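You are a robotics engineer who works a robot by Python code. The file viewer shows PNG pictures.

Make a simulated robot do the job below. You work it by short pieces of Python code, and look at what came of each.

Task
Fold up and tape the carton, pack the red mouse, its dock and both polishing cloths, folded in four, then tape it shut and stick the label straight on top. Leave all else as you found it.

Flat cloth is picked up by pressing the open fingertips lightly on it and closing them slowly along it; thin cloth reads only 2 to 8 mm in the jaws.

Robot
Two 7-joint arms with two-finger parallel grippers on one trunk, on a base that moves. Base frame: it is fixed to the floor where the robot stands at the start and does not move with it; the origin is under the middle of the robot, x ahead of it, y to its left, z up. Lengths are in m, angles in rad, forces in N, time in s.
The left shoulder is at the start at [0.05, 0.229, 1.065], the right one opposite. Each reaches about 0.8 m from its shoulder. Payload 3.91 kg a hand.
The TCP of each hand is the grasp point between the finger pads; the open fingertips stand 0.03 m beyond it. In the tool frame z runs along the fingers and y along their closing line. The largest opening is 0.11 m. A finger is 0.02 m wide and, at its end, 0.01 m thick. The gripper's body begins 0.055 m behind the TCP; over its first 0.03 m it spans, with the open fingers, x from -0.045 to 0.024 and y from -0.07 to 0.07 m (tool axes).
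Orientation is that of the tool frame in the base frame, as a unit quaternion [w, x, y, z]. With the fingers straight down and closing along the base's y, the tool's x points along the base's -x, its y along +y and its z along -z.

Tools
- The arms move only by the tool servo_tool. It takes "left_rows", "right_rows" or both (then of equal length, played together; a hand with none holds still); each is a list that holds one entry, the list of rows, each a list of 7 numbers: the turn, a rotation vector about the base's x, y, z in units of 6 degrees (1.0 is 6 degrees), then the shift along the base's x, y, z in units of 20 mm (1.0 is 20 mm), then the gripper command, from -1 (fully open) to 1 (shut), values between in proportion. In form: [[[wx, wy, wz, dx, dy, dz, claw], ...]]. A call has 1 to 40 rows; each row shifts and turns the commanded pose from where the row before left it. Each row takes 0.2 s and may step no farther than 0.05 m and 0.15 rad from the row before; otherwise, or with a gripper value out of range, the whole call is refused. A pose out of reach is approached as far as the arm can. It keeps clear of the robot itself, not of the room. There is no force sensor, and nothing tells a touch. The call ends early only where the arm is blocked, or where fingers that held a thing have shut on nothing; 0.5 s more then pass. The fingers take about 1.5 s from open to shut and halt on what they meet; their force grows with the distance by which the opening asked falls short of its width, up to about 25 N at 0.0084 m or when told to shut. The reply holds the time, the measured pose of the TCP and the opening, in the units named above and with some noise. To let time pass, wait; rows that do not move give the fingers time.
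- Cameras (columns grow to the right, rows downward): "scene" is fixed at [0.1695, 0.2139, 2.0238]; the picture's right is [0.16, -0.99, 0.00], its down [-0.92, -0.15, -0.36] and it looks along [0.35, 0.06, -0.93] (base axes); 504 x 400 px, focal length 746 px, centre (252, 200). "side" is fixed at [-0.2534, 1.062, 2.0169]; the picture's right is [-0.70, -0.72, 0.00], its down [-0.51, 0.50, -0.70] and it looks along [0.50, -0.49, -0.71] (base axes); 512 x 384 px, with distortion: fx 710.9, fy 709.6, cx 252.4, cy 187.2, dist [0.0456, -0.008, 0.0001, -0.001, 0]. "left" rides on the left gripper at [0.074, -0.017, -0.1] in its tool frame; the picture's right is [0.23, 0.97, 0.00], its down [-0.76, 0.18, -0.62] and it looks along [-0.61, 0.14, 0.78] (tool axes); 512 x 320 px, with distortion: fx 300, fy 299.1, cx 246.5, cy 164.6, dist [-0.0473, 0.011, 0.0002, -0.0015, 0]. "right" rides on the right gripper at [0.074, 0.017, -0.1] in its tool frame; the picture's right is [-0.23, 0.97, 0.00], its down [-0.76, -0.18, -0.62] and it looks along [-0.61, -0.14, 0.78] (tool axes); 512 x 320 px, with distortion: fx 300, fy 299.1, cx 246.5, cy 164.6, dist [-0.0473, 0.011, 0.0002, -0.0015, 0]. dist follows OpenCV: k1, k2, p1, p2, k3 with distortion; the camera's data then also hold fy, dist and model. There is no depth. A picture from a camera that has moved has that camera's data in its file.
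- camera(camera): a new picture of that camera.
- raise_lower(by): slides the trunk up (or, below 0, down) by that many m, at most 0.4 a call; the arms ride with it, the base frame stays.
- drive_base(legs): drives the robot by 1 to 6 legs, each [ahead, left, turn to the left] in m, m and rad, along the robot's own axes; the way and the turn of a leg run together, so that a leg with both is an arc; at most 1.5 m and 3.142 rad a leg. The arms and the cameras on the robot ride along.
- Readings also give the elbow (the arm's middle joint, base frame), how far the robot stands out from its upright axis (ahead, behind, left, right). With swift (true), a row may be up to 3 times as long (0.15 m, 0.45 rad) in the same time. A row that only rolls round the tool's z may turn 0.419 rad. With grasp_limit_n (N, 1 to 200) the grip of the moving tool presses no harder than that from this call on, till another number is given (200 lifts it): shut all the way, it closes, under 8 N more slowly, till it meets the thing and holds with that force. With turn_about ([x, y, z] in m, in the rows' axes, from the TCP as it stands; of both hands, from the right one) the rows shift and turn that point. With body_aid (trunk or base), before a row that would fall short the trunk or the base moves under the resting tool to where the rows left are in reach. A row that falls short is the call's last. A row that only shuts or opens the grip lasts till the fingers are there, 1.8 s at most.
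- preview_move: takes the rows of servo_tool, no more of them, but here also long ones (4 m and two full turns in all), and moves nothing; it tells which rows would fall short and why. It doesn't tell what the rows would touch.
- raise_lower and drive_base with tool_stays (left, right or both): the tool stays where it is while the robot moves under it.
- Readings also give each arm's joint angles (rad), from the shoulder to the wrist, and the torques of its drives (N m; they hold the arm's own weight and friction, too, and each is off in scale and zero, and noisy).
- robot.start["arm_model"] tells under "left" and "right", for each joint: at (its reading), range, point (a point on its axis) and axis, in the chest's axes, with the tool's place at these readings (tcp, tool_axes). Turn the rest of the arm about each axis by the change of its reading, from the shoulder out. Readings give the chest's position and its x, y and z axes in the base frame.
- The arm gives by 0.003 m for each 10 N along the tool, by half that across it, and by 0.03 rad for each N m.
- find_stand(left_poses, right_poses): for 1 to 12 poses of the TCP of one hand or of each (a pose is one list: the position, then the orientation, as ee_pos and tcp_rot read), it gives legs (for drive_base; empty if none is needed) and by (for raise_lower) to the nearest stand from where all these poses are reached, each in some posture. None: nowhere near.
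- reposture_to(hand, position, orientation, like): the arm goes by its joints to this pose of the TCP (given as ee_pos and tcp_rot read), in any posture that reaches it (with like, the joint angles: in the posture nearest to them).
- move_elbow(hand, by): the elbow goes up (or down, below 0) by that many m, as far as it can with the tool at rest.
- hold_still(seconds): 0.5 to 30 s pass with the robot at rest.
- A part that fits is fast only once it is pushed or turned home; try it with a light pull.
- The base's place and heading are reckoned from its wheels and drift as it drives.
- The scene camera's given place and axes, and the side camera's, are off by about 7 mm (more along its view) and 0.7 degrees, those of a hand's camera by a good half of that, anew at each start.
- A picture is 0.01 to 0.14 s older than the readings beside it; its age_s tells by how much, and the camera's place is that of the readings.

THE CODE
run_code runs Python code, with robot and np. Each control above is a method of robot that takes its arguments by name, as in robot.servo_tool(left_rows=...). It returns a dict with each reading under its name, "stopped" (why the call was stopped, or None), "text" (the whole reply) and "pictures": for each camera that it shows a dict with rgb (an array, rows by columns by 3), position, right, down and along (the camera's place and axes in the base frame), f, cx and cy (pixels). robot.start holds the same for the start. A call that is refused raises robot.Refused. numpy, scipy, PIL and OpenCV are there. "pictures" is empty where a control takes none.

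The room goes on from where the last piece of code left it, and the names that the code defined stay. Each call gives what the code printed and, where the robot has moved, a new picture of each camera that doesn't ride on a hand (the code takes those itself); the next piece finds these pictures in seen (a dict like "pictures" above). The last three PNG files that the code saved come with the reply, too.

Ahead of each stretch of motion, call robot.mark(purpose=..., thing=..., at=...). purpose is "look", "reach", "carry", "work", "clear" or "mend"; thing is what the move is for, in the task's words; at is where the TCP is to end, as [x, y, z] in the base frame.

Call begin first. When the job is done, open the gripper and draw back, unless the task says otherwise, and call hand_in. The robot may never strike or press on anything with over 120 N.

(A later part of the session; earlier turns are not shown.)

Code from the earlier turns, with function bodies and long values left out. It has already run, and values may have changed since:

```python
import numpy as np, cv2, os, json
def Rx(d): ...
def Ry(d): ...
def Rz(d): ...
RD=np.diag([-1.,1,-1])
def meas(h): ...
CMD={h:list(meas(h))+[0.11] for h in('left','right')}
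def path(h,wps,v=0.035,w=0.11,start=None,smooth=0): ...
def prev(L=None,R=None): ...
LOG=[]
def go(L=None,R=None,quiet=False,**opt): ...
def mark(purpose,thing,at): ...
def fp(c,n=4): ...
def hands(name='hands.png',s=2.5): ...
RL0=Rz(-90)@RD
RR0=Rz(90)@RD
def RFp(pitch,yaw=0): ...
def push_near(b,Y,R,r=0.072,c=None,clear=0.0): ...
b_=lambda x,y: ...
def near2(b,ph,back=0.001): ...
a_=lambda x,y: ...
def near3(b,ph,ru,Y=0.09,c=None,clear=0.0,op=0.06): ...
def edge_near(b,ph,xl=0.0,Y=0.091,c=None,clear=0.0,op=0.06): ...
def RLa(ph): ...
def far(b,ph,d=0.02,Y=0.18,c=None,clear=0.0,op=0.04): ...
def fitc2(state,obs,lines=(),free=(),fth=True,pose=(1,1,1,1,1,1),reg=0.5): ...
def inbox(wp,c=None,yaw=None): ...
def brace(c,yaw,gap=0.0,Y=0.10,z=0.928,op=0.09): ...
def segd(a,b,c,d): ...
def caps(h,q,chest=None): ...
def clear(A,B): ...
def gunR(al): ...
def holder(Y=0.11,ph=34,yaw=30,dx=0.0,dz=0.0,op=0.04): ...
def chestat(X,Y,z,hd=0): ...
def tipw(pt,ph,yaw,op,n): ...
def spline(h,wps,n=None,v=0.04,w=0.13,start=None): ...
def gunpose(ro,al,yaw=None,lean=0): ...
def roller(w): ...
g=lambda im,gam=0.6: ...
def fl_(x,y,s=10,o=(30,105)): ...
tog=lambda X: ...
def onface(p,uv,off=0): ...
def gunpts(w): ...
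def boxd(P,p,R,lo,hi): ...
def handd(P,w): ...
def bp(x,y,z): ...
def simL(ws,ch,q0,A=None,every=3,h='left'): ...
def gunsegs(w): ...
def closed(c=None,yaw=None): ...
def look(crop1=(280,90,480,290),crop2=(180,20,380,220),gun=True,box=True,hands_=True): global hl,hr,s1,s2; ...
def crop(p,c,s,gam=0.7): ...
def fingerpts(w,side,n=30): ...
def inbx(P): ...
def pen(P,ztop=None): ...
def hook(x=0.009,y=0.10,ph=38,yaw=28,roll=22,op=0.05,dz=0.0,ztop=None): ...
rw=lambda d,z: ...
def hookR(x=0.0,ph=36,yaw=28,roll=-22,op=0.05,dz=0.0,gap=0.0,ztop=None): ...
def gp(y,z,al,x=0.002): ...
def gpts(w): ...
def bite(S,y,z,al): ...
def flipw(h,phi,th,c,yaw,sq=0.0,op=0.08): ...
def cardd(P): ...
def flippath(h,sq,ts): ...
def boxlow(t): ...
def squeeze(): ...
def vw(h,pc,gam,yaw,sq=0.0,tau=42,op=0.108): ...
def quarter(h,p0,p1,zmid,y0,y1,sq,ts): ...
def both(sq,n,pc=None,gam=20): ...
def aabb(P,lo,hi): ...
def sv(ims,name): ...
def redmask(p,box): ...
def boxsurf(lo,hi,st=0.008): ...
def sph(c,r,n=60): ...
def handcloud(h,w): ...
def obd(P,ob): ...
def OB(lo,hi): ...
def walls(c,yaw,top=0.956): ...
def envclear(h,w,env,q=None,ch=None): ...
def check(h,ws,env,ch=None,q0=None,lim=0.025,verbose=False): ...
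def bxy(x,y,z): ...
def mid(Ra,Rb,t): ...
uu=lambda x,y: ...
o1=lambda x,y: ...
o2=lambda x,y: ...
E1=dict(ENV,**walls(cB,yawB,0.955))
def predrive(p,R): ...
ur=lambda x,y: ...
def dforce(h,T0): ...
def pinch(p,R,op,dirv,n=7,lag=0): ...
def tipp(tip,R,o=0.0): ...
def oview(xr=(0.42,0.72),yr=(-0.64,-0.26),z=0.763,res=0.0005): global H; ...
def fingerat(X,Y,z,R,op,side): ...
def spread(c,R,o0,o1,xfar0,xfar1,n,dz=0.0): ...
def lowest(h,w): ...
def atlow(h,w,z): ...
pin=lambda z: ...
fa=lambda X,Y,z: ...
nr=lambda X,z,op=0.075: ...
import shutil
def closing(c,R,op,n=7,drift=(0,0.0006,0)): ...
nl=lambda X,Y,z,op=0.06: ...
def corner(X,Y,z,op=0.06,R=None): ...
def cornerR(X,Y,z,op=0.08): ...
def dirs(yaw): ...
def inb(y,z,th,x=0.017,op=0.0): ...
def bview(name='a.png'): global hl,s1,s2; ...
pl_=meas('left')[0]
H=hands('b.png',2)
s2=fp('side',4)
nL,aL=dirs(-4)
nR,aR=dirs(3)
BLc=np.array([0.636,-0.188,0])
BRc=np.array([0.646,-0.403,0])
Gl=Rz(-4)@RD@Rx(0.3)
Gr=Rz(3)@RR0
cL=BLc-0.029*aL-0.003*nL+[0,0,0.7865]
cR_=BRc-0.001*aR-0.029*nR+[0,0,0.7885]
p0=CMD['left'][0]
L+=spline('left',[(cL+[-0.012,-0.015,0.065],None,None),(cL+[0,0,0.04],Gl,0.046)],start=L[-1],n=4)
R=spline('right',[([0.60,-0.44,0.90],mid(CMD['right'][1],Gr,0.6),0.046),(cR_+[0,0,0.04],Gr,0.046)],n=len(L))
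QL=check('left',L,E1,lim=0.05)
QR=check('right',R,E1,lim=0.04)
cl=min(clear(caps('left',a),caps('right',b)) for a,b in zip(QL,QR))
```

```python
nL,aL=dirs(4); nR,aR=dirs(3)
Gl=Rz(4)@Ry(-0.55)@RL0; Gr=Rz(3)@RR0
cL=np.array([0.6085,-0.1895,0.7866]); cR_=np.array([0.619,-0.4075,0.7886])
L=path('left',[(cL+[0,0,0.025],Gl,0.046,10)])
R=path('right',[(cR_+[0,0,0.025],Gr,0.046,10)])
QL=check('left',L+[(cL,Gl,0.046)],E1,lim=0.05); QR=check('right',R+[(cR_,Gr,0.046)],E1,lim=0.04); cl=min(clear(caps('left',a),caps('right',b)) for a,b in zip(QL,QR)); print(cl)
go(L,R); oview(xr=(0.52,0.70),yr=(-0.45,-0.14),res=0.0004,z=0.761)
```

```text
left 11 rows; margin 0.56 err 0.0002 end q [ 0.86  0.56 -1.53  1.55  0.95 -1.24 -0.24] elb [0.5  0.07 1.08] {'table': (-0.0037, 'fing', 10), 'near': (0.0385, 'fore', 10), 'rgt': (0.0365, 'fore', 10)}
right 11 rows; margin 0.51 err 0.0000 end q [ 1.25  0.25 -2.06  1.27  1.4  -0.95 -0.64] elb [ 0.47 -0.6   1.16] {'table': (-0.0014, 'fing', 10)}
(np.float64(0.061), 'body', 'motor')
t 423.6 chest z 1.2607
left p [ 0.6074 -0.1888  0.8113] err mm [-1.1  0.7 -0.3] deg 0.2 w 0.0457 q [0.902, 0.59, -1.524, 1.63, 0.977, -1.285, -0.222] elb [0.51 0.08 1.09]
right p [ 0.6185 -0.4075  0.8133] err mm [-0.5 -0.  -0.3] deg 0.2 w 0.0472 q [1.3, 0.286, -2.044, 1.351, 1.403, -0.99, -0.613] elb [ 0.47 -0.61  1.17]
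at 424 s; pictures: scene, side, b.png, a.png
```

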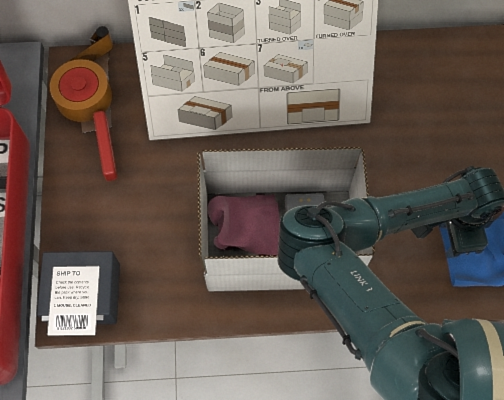

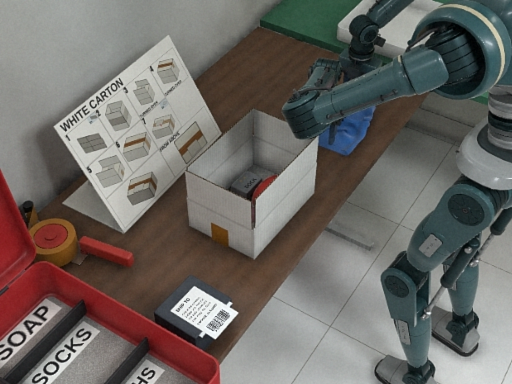

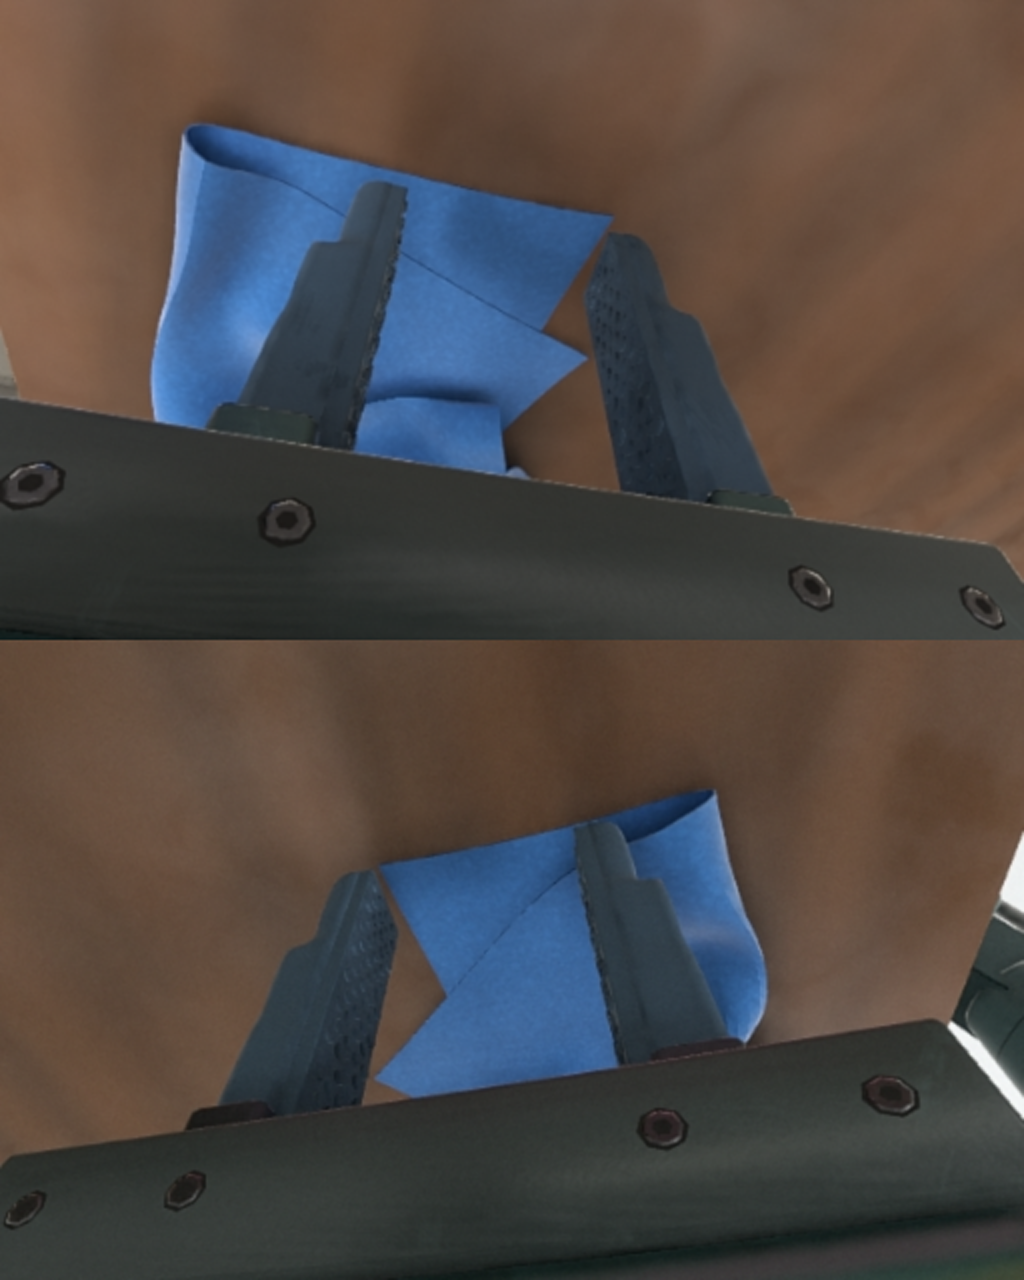

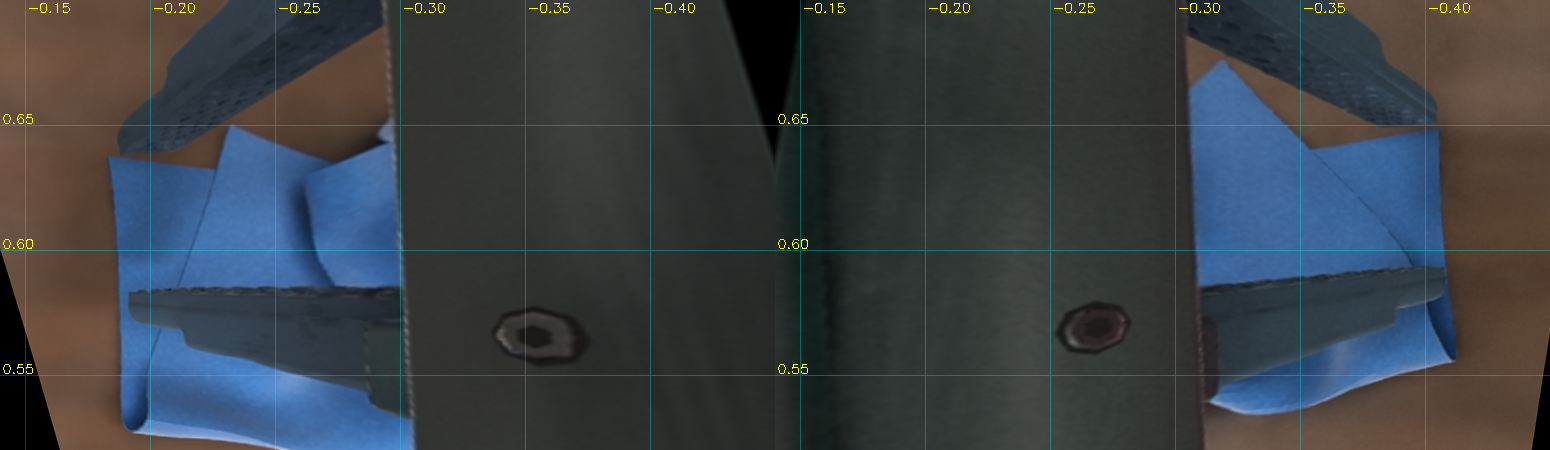

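```python
cL=np.array([0.6075,-0.1905,0.7866]); cR_=np.array([0.6185,-0.4065,0.7886])
L=path('left',[(cL+[0,0,0.010],Gl,0.046,1),(cL+[0,0,0.004],None,None,1),(cL,None,None,1),(cL,None,None,1)])
R=path('right',[(cR_+[0,0,0.010],Gr,0.046,1),(cR_+[0,0,0.004],None,None,1),(cR_,None,None,1),(cR_,None,None,1)])
go(L,R)
go(pinch(cL,Gl,0.046,-nL,n=9),pinch(cR_,Gr,0.046,-nR,n=9))
oview(xr=(0.52,0.70),yr=(-0.45,-0.14),res=0.0004,z=0.761)
```

```text
t 425.0 chest z 1.2607
left p [ 0.6068 -0.1896  0.79  ] err mm [-0.7  0.9  3.4] deg 0.2 w 0.0457 q [0.871, 0.562, -1.532, 1.566, 0.953, -1.243, -0.236] elb [0.51 0.07 1.09]
right p [ 0.619  -0.406   0.7929] err mm [0.5 0.5 4.3] deg 0.3 w 0.0454 q [1.25, 0.264, -2.042, 1.285, 1.389, -0.96, -0.642] elb [ 0.47 -0.6   1.16]
t 427.2 chest z 1.2597
left p [ 0.588  -0.1922  0.79  ] err mm [ 1.4 -0.3  3.4] deg 0.6 w 0.002 q [0.85, 0.578, -1.541, 1.635, 0.911, -1.255, -0.175] elb [0.5  0.08 1.08]
right p [ 0.5989 -0.4067  0.7928] err mm [1.4 0.9 4.2] deg 0.5 w 0.002 q [1.272, 0.295, -2.082, 1.388, 1.346, -0.941, -0.553] elb [ 0.47 -0.61  1.16]
at 427 s; pictures: scene, side, b.png, a.png
```

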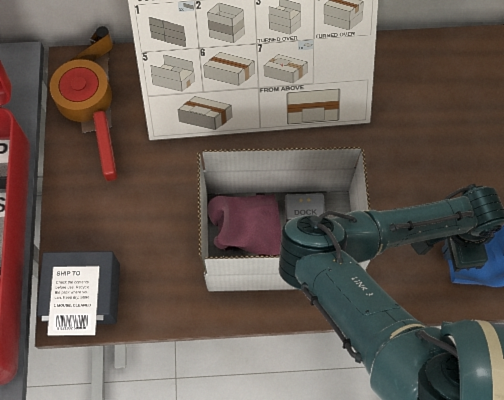

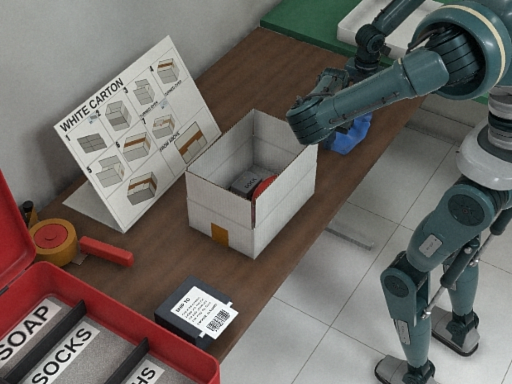

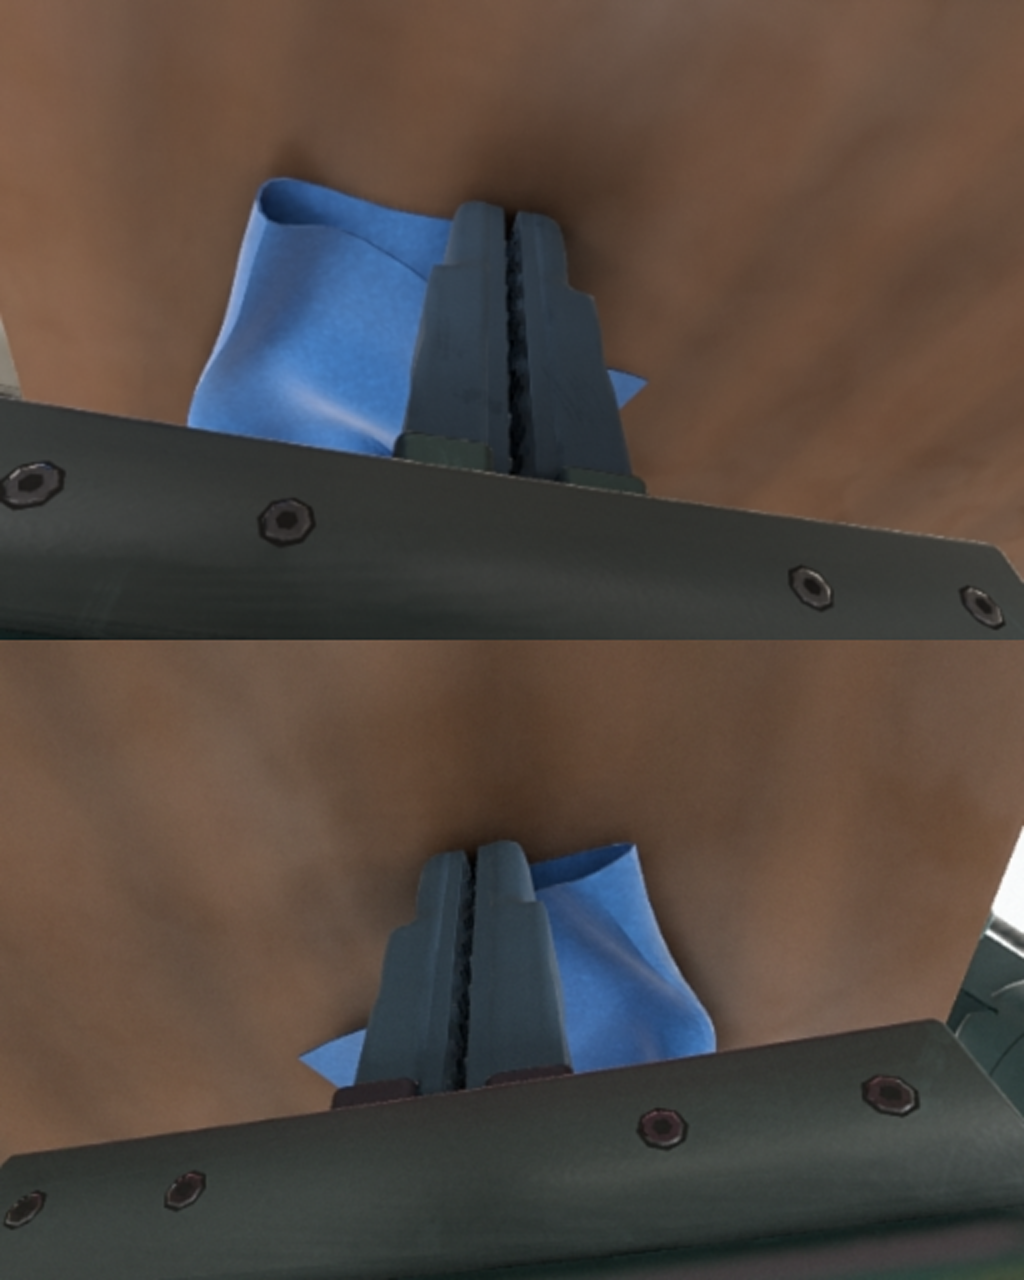

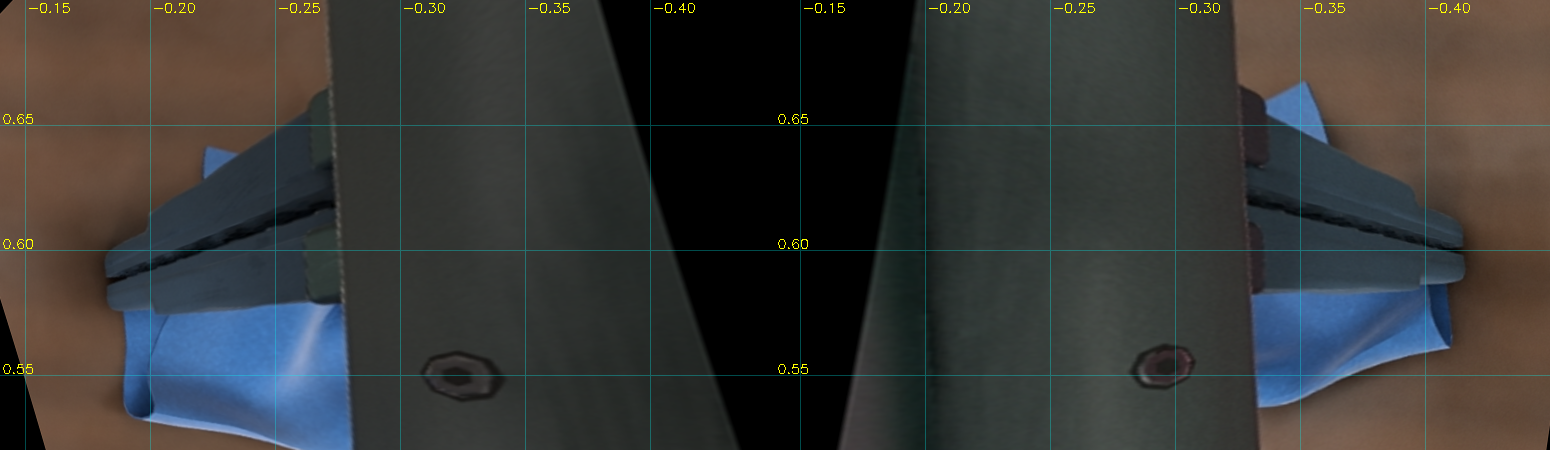

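```python
pl_=meas('left')[0]; pr_=meas('right')[0]
L=path('left',[(pl_+[0,0,0.004],None,None,1),(pl_+[0,0,0.012],None,None,1)]); R=path('right',[(pr_+[0,0,0.004],None,None,1),(pr_+[0,0,0.010],None,None,1)])
L+=spline('left',[([0.58,-0.192,0.87],mid(Gl,RL0,0.3),None),([0.568,-0.192,0.96],mid(Gl,RL0,0.7),None),([0.565,-0.192,1.04],RL0,None)],n=10,start=L[-1])
R+=spline('right',[([0.588,-0.415,0.872],mid(Gr,RR0,0.3),None),([0.570,-0.423,0.962],mid(Gr,RR0,0.7),None),([0.565,-0.426,1.042],RR0,None)],n=10,start=R[-1])
QL=check('left',L,E1,lim=0.04); QR=check('right',R,E1,lim=0.04); print(min(clear(caps('left',a),caps('right',b)) for a,b in zip(QL,QR)))
mark('mend','blue polishing cloth',L[-1][0])
go(L,R); H=hands('b.png',2); s2=fp('side',4); s1=fp('scene',4); sv([crop(s2,(280,20,420,170),6,0.7),crop(s1,(384,150,504,300),6,0.7)],'a.png')
```

```text
left 12 rows; margin 0.25 err 0.0001 end q [ 1.22  0.69 -1.29  2.13  1.37 -1.76 -0.03] elb [0.54 0.1  1.18] {'table': (0.0039, 'fing', 0), 'near': (0.0395, 'fore', 0), 'rgt': (0.0391, 'fore', 0)}
right 12 rows; margin 0.49 err 0.0000 end q [ 1.77  0.58 -1.89  1.95  1.65 -1.31 -0.4 ] elb [ 0.43 -0.69  1.31] {'table': (0.0068, 'fing', 0)}
(np.float64(0.115), 'motor', 'motor')
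t 430.7 chest z 1.2604
left p [ 0.5649 -0.192   1.0404] err mm [-0.1 -0.   0.4] deg 0.3 w 0.002 q [1.22, 0.695, -1.288, 2.129, 1.37, -1.752, -0.023] elb [0.54 0.1  1.18]
right p [ 0.5641 -0.4264  1.0417] err mm [-0.9 -0.4 -0.3] deg 0.1 w 0.0018 q [1.761, 0.585, -1.887, 1.957, 1.644, -1.318, -0.401] elb [ 0.43 -0.69  1.3 ]
at 432 s; pictures: scene, side, b.png, a.png
```

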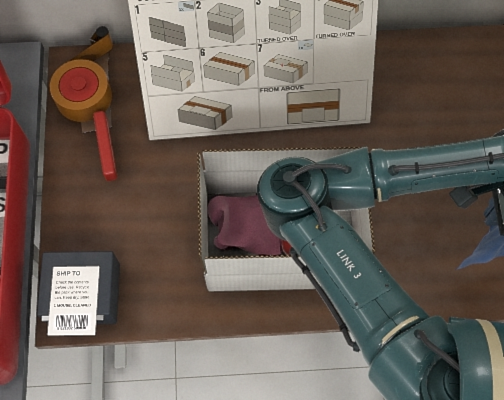

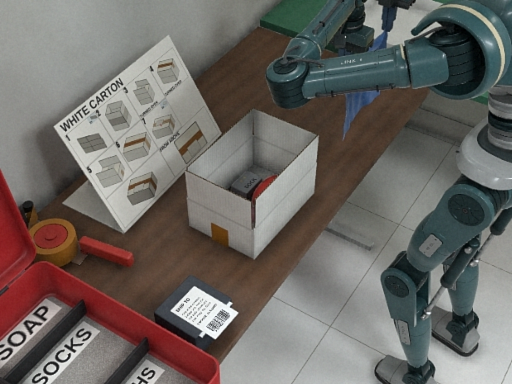

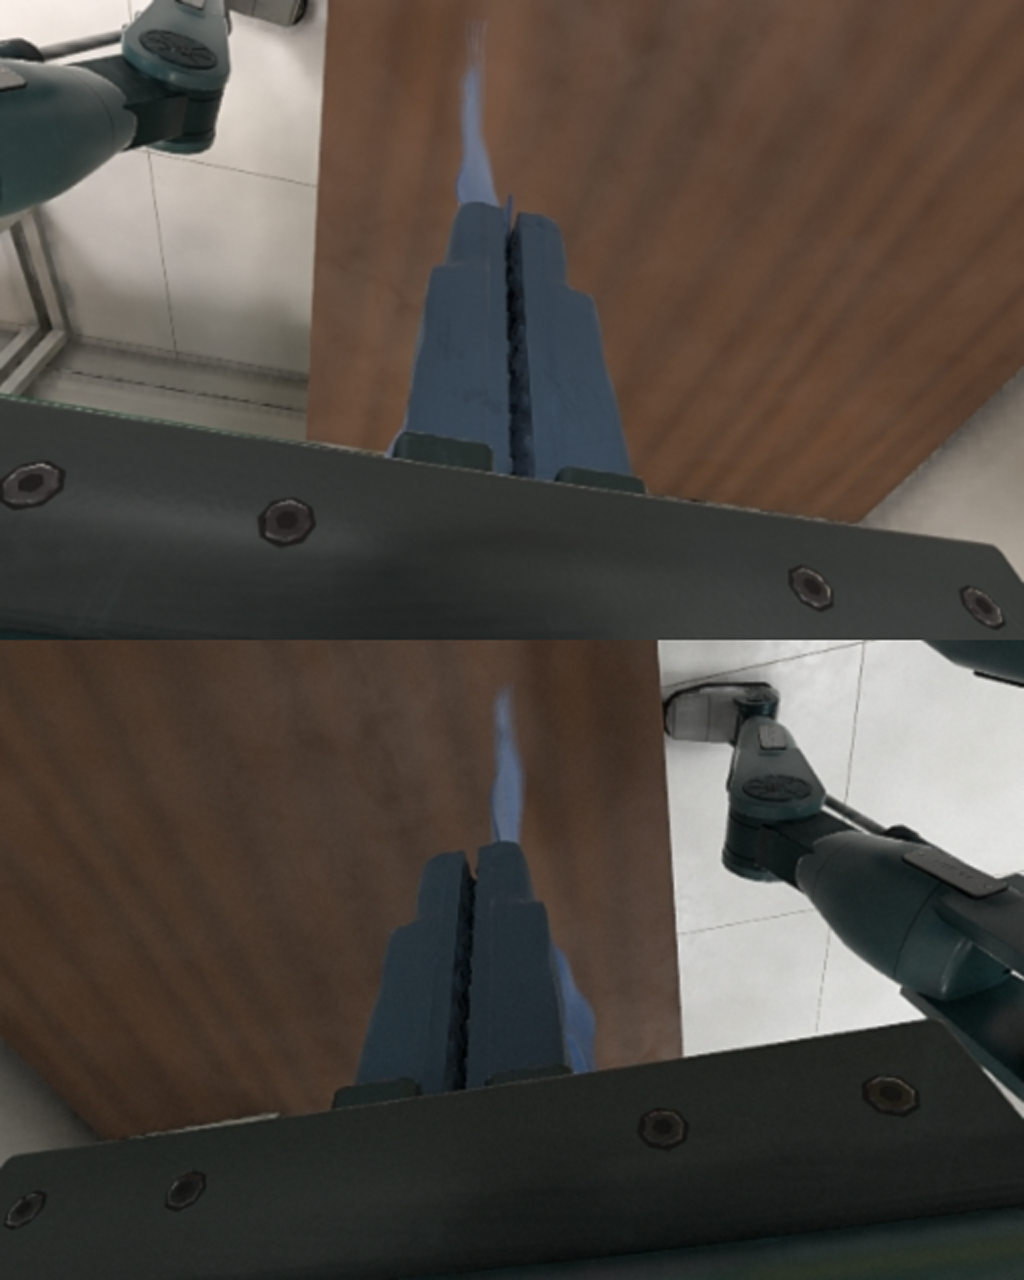

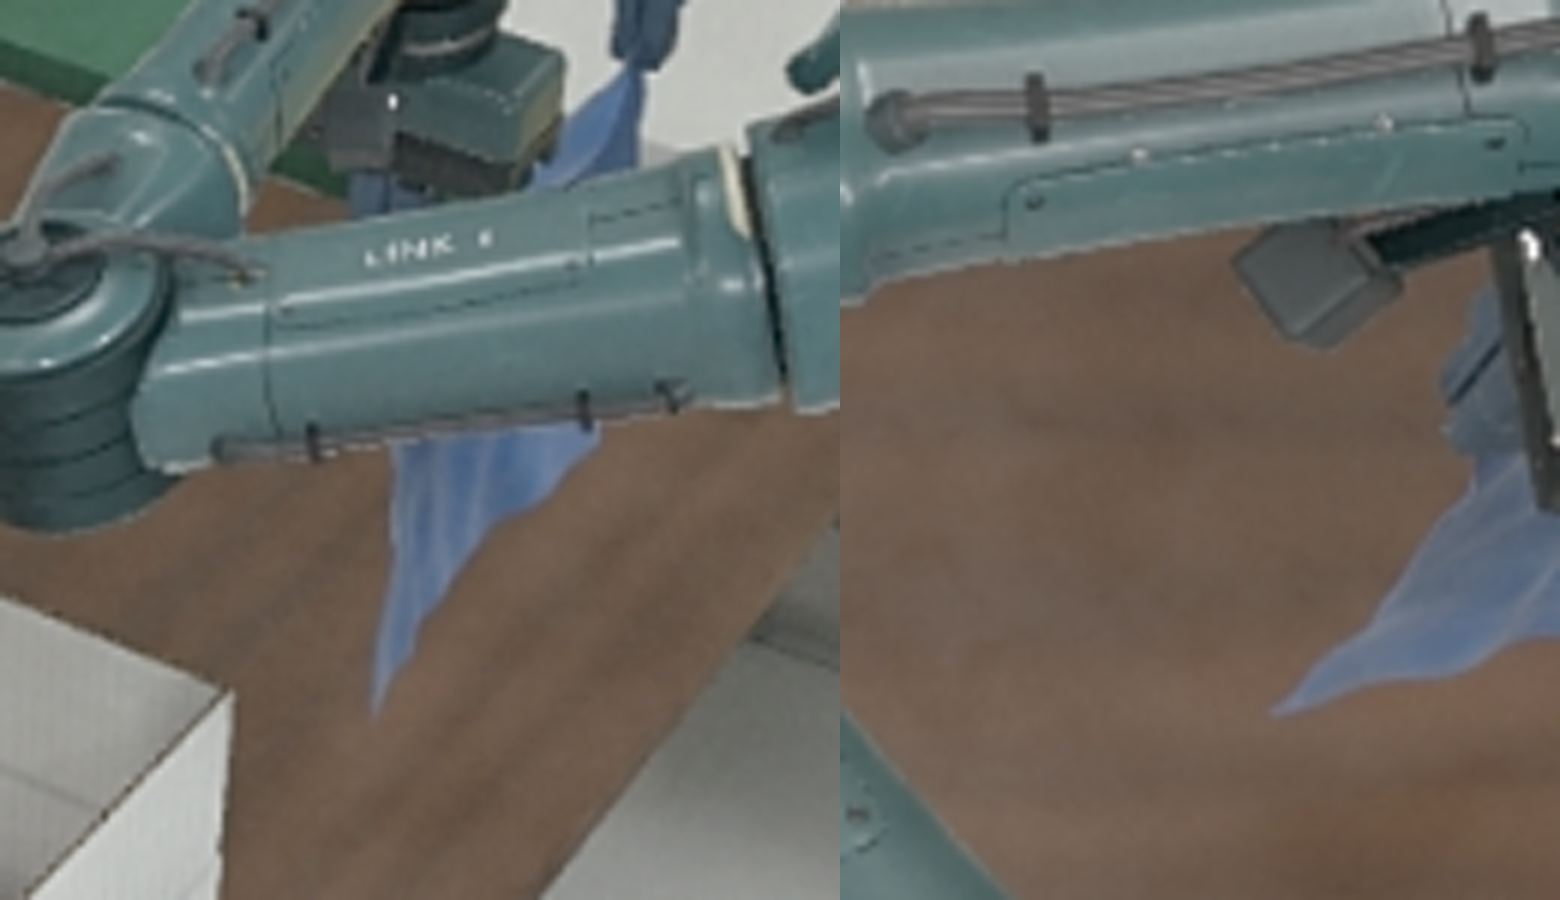

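```python
lay=[(0.535,0.243,0),(0.512,0.226,0),(0.518,0.202,0),(0.545,0.174,1),(0.575,0.145,2),(0.605,0.116,4),(0.635,0.088,5),(0.661,0.064,6),(0.686,0.043,7),(0.710,0.027,8),(0.731,0.018,8),(0.724,0.012,8)]
L=[tipp([x,-0.192,0.7605+h],Ry(-a)@RL0) for x,h,a in lay]; R=[tipp([x,-0.427,0.7625+h],Ry(-a)@RR0) for x,h,a in lay]
for W in(L,R):
    p,Rm,_=W[-1]; W+=[(p+[0.002,0,0.003],Rm,0.02),(p+[0.004,0,0.008],Rm,0.04),(p+[0.004,0,0.035],Rm,0.048)]
L+=path('left',[([0.635,-0.215,0.925],RL0,0.048,5)],start=L[-1]); R+=path('right',[([0.635,-0.405,0.925],RR0,0.048,5)],start=R[-1])
QL=check('left',L,E1,lim=0.04); QR=check('right',R,E1,lim=0.03); cl=min(clear(caps('left',a),caps('right',b)) for a,b in zip(QL,QR)); print(cl)
prev(L,R)
```

```text
left 20 rows; margin 0.22 err 0.0001 end q [ 1.09  0.57 -1.42  1.72  1.16 -1.52 -0.27] elb [0.54 0.07 1.14] {'table': (0.0111, 'fing', 11)}
right 20 rows; margin 0.36 err 0.0001 end q [ 1.51  0.36 -1.96  1.52  1.53 -1.16 -0.55] elb [ 0.47 -0.63  1.24] {'table': (0.0131, 'fing', 11)}
(np.float64(0.09), 'motor', 'motor')
every row is in reach
at 433 s; pictures: scene, side
```

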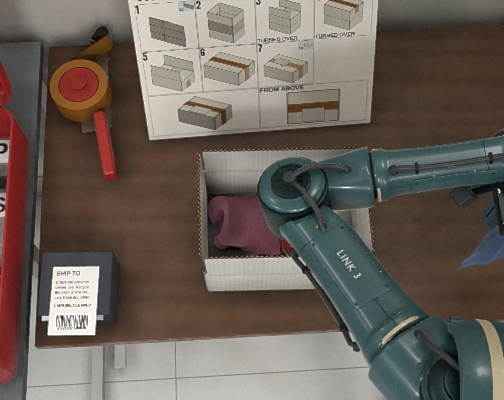

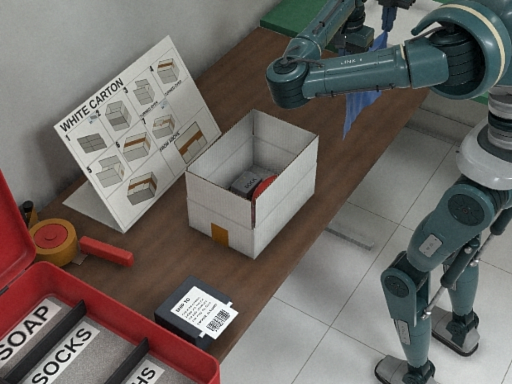

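```python
mark('mend','blue polishing cloth',L[11][0])
go(L,R); oview(xr=(0.46,0.80),yr=(-0.48,-0.14),z=0.7615)
```

```text
t 437.6 chest z 1.26
left p [ 0.6351 -0.2148  0.926 ] err mm [0.1 0.2 1. ] deg 0.2 w 0.0484 q [1.101, 0.567, -1.426, 1.724, 1.164, -1.518, -0.262] elb [0.54 0.07 1.14]
right p [ 0.6346 -0.4048  0.9254] err mm [-0.4  0.2  0.4] deg 0.4 w 0.0475 q [1.508, 0.36, -1.951, 1.529, 1.522, -1.168, -0.553] elb [ 0.47 -0.63  1.23]
at 438 s; pictures: scene, side, b.png, a.png
```

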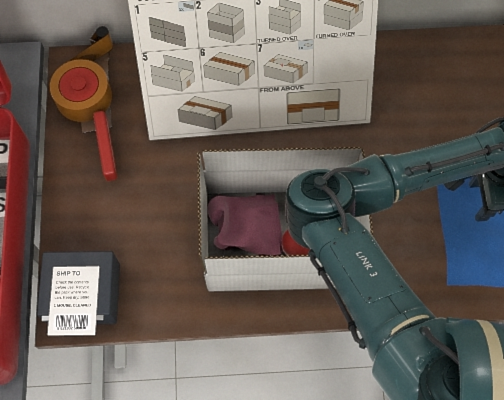

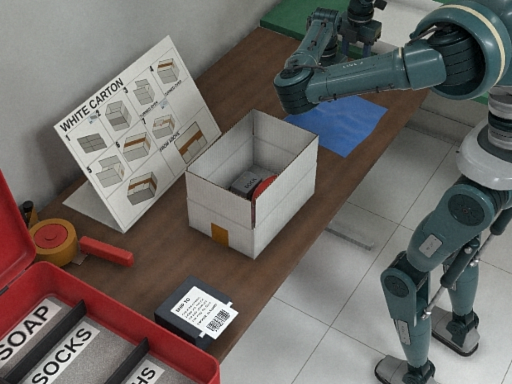

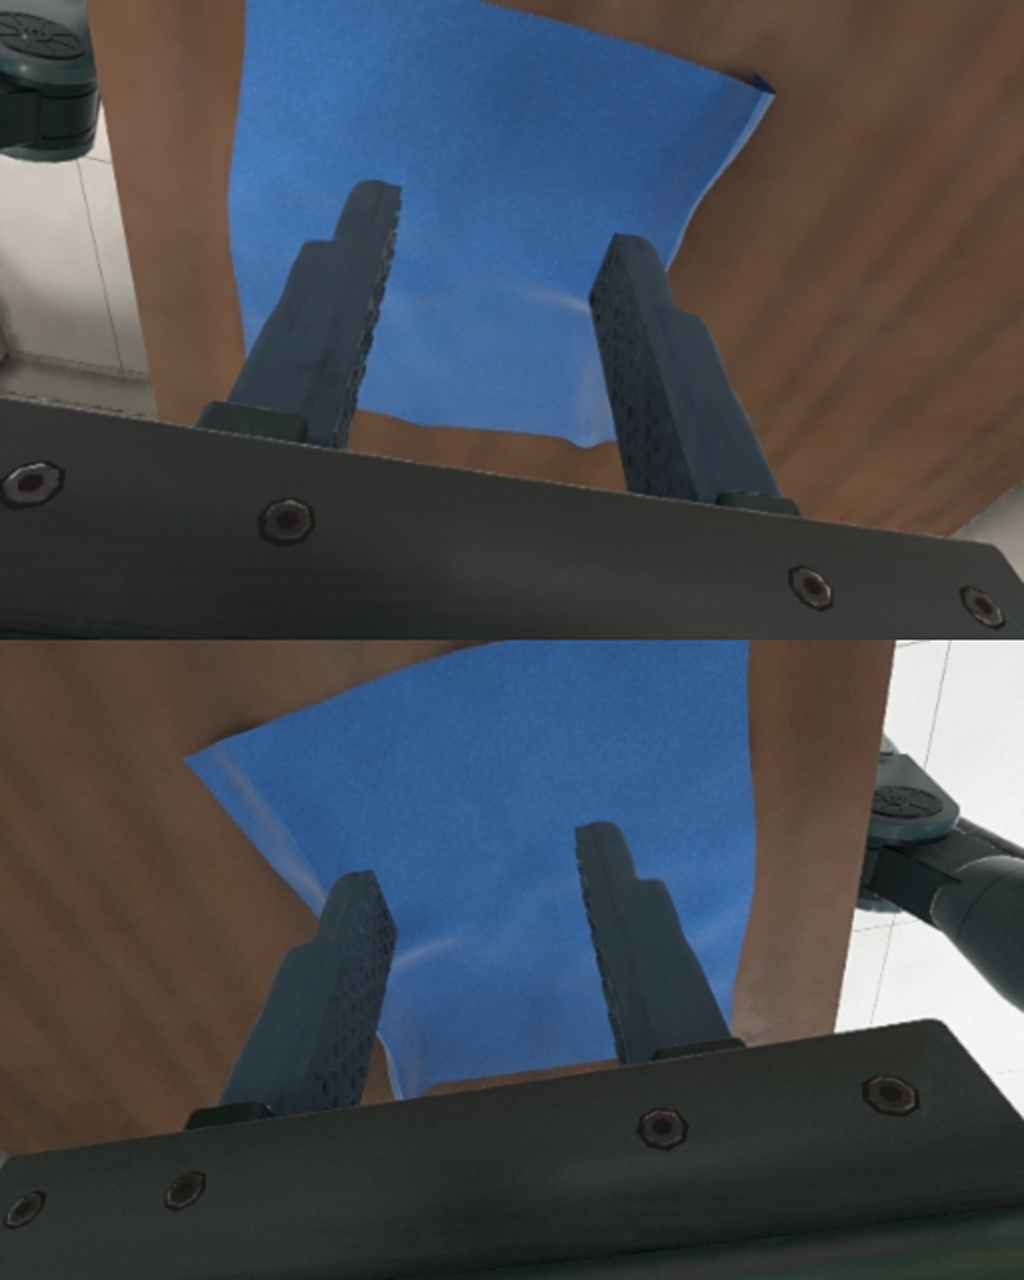

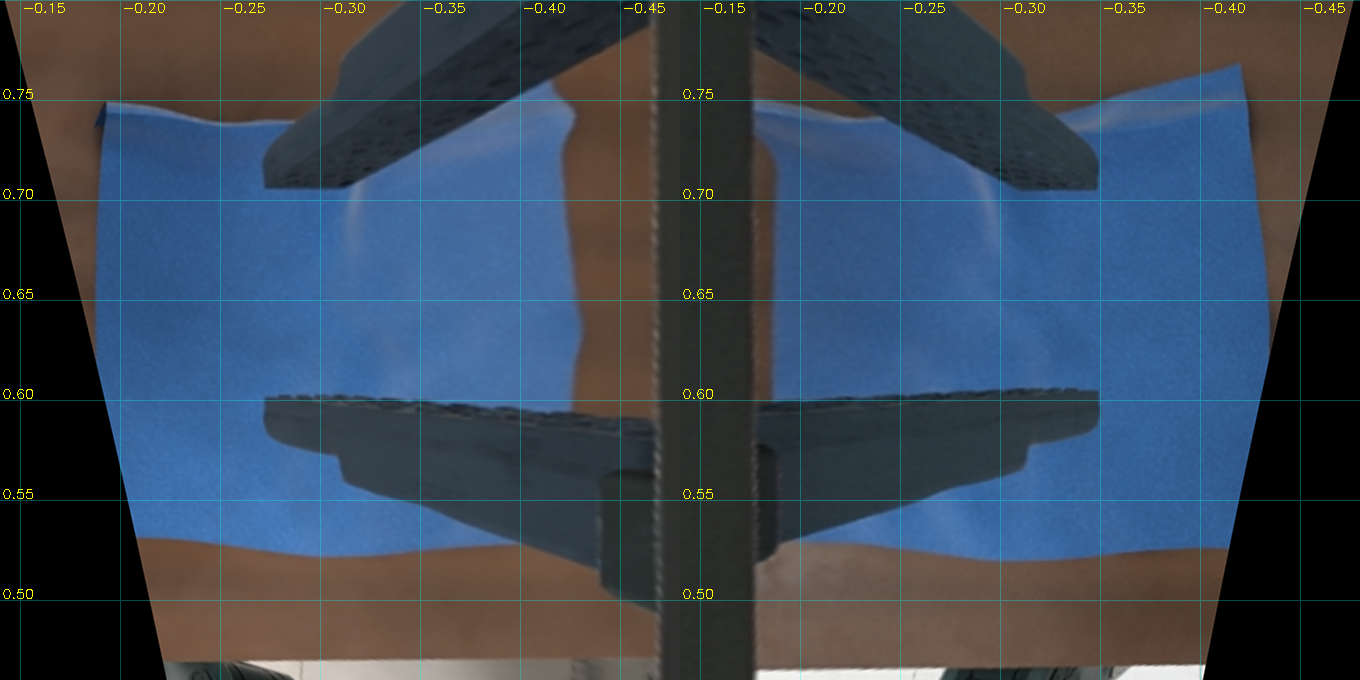

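```python
Gl=Rz(-1)@Ry(-0.55)@RL0; Gr=Rz(-1)@RR0; OP=0.048
cL=np.array([0.652,-0.227,0.7864]); cR_=np.array([0.648,-0.395,0.7886])
L=path('left',[(cL+[0,0,0.03],Gl,OP,3),(cL+[0,0,0.010],None,None,1),(cL+[0,0,0.004],None,None,1),(cL,None,None,1),(cL,None,None,1)])
R=path('right',[(cR_+[0,0,0.03],Gr,OP,3),(cR_+[0,0,0.010],None,None,1),(cR_+[0,0,0.004],None,None,1),(cR_,None,None,1),(cR_,None,None,1)])
QL=check('left',L,E1,lim=0.04); QR=check('right',R,E1,lim=0.03); cl=min(clear(caps('left',a),caps('right',b)) for a,b in zip(QL,QR)); print(cl)
mark('mend','blue polishing cloth',cL)
go(L,R); oview(xr=(0.48,0.80),yr=(-0.48,-0.14),z=0.7615); shutil.copy('a.png','c.png')
go([(cL,Gl,0.0)],[(cR_,Gr,0.0)],grasp_limit_n=7.5)
oview(xr=(0.48,0.80),yr=(-0.48,-0.14),z=0.7615)
```

```text
left 7 rows; margin 0.56 err 0.0001 end q [ 0.93  0.4  -1.52  1.31  1.02 -1.23 -0.42] elb [0.52 0.02 1.08] {'table': (-0.0039, 'fing', 6)}
right 7 rows; margin 0.55 err 0.0001 end q [ 1.23  0.17 -2.01  1.11  1.46 -0.98 -0.68] elb [ 0.47 -0.57  1.15] {'table': (-0.0014, 'fing', 6)}
(np.float64(0.068), 'motor', 'motor')
t 439.3 chest z 1.2603
left p [ 0.6526 -0.2276  0.7902] err mm [ 0.6 -0.6  3.8] deg 0.3 w 0.0484 q [0.923, 0.396, -1.506, 1.312, 1.016, -1.248, -0.424] elb [0.52 0.02 1.08]
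right p [ 0.6475 -0.3946  0.7924] err mm [-0.5  0.4  3.8] deg 0.4 w 0.0475 q [1.225, 0.18, -2.0, 1.119, 1.442, -0.99, -0.672] elb [ 0.47 -0.57  1.15]
t 442.8 chest z 1.2605
left p [ 0.652  -0.2282  0.7903] err mm [ 0.  -1.2  3.9] deg 0.5 w 0.0022 q [0.922, 0.401, -1.506, 1.323, 1.012, -1.239, -0.426] elb [0.52 0.02 1.08]
right p [ 0.6482 -0.394   0.7924] err mm [0.2 1.  3.8] deg 0.6 w 0.0031 q [1.234, 0.175, -2.019, 1.119, 1.454, -0.977, -0.668] elb [ 0.48 -0.57  1.15]
at 443 s; pictures: scene, side, c.png, b.png, a.png
```

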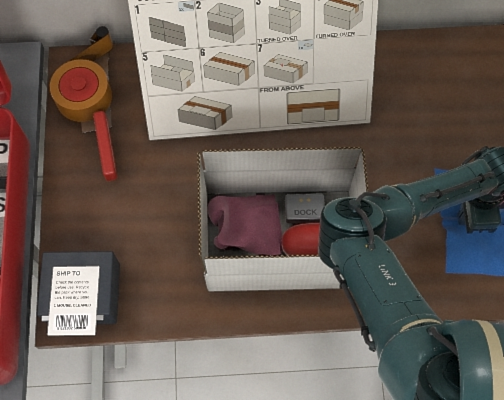

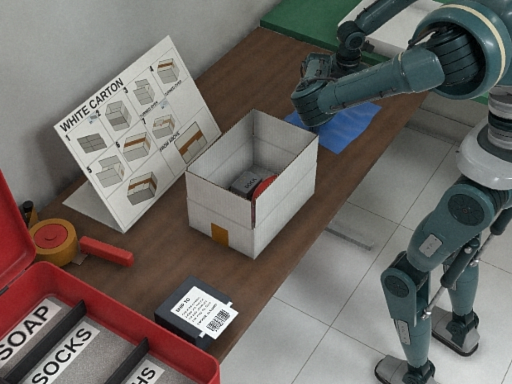

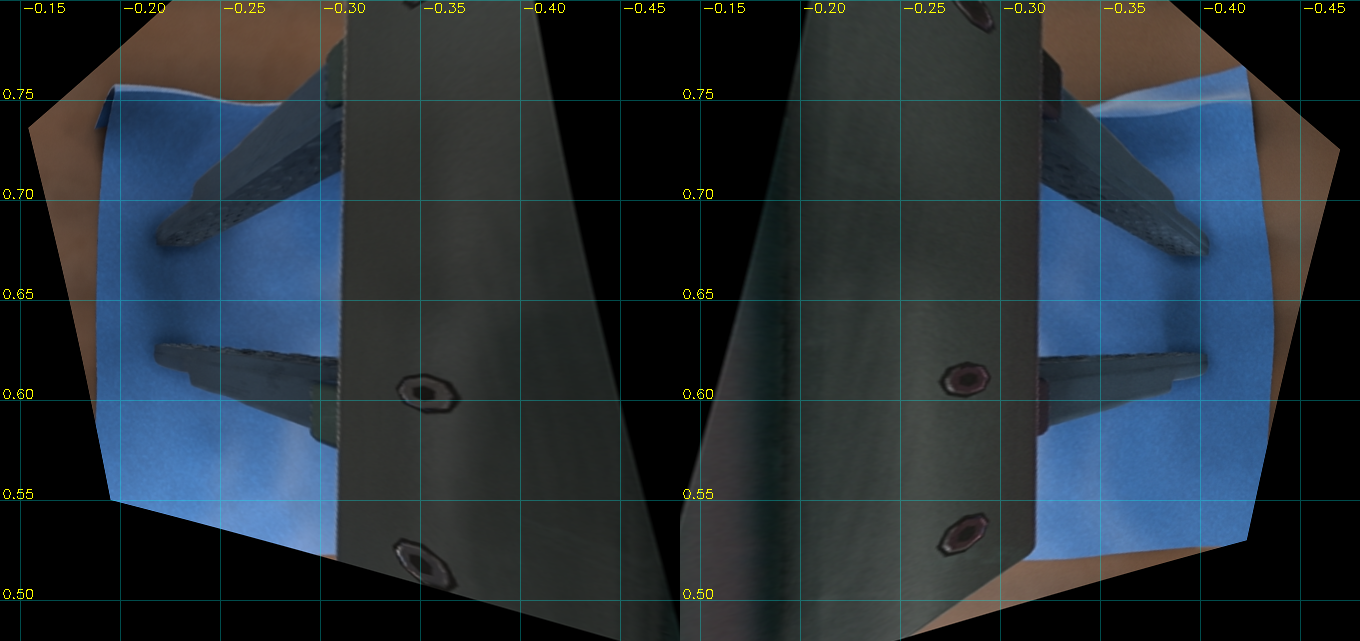

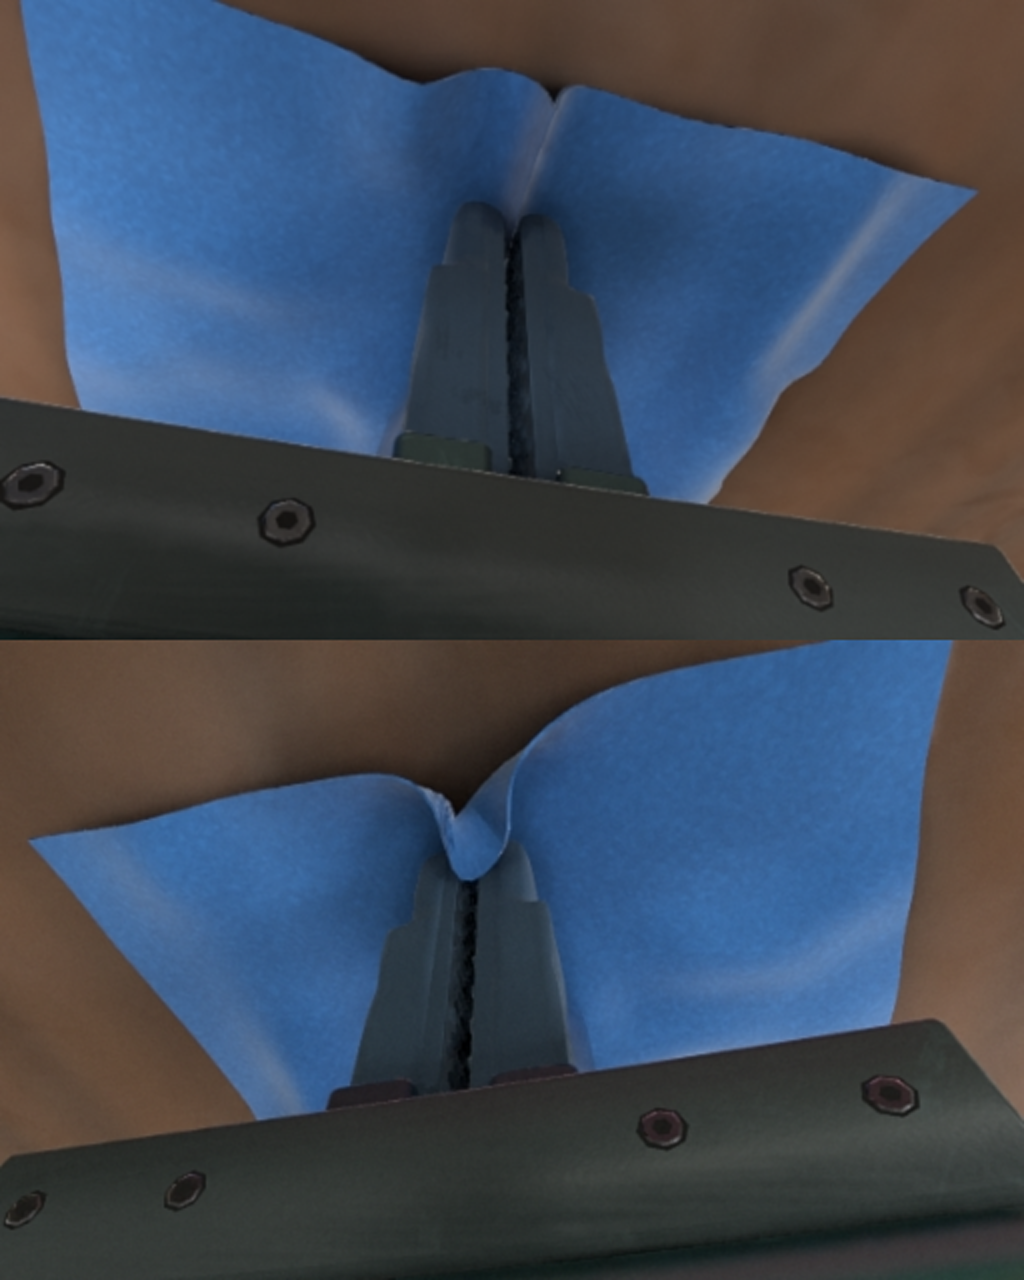

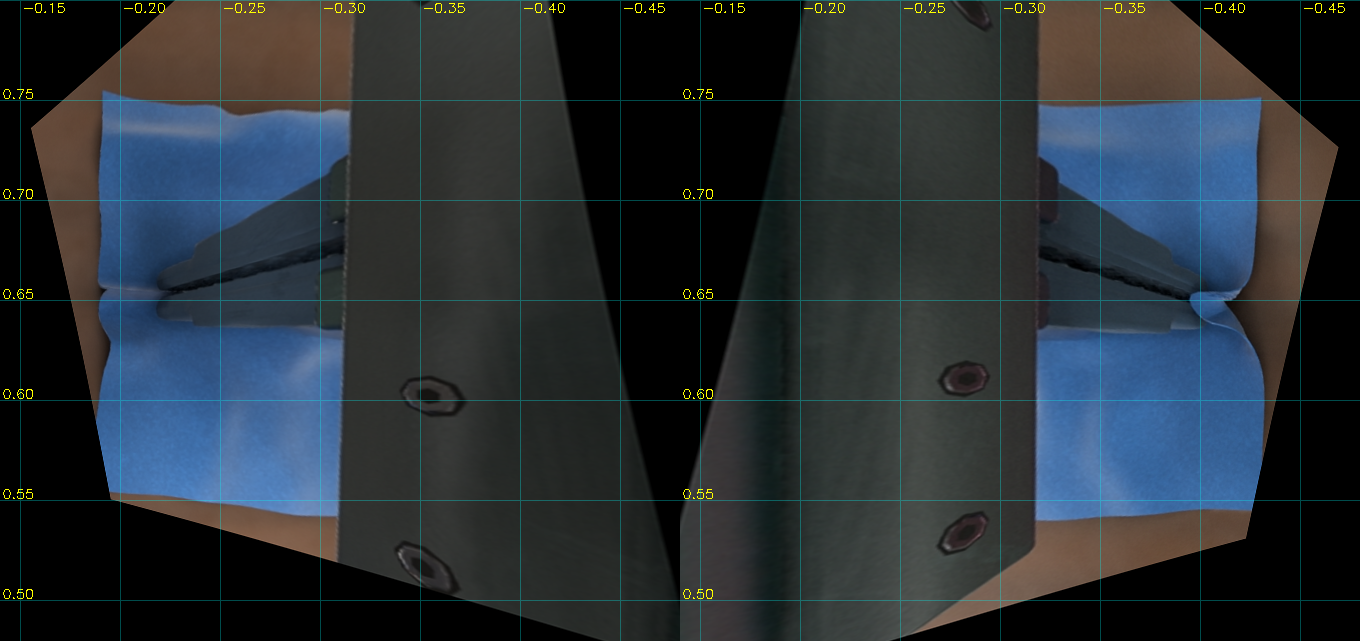

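```python
pl_=meas('left')[0]; pr_=meas('right')[0]
YL,YR=-0.228,-0.398
L=path('left',[(pl_+[0,0,0.015],None,None,1),([0.666,YL,0.86],RL0,None,2),([0.69,YL,0.93],RL0,None,3)])
R=path('right',[(pr_+[0,0,0.013],None,None,1),([0.664,-0.397,0.862],RR0,None,2),([0.69,YR,0.932],RR0,None,3)])
QL=check('left',L,E1,lim=0.04); QR=check('right',R,E1,lim=0.04)
mark('work','blue polishing cloth',L[-1][0])
go(L,R,grasp_limit_n=200); H=hands('b.png',2); s2=fp('side',6); s1=fp('scene',6)
sv([crop(s2,(280,40,380,140),8,0.7),crop(s1,(404,140,504,240),8,0.7)],'a.png')
```

```text
left 6 rows; margin 0.49 err 0.0000 end q [ 1.14  0.46 -1.39  1.47  1.19 -1.51 -0.42] elb [0.55 0.04 1.14] {'table': (0.0152, 'fing', 0)}
right 6 rows; margin 0.55 err 0.0000 end q [ 1.48  0.23 -1.91  1.23  1.61 -1.21 -0.73] elb [ 0.49 -0.59  1.23] {'table': (0.0154, 'fing', 0)}
t 444.5 chest z 1.2599
left p [ 0.6898 -0.228   0.9304] err mm [-0.2  0.   0.4] deg 0.4 w 0.0022 q [1.147, 0.468, -1.398, 1.475, 1.203, -1.508, -0.415] elb [0.55 0.04 1.15]
right p [ 0.6891 -0.3983  0.9324] err mm [-0.9 -0.3  0.4] deg 0.3 w 0.0022 q [1.487, 0.241, -1.904, 1.25, 1.6, -1.208, -0.721] elb [ 0.49 -0.59  1.23]
at 445 s; pictures: scene, side, b.png, a.png
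```

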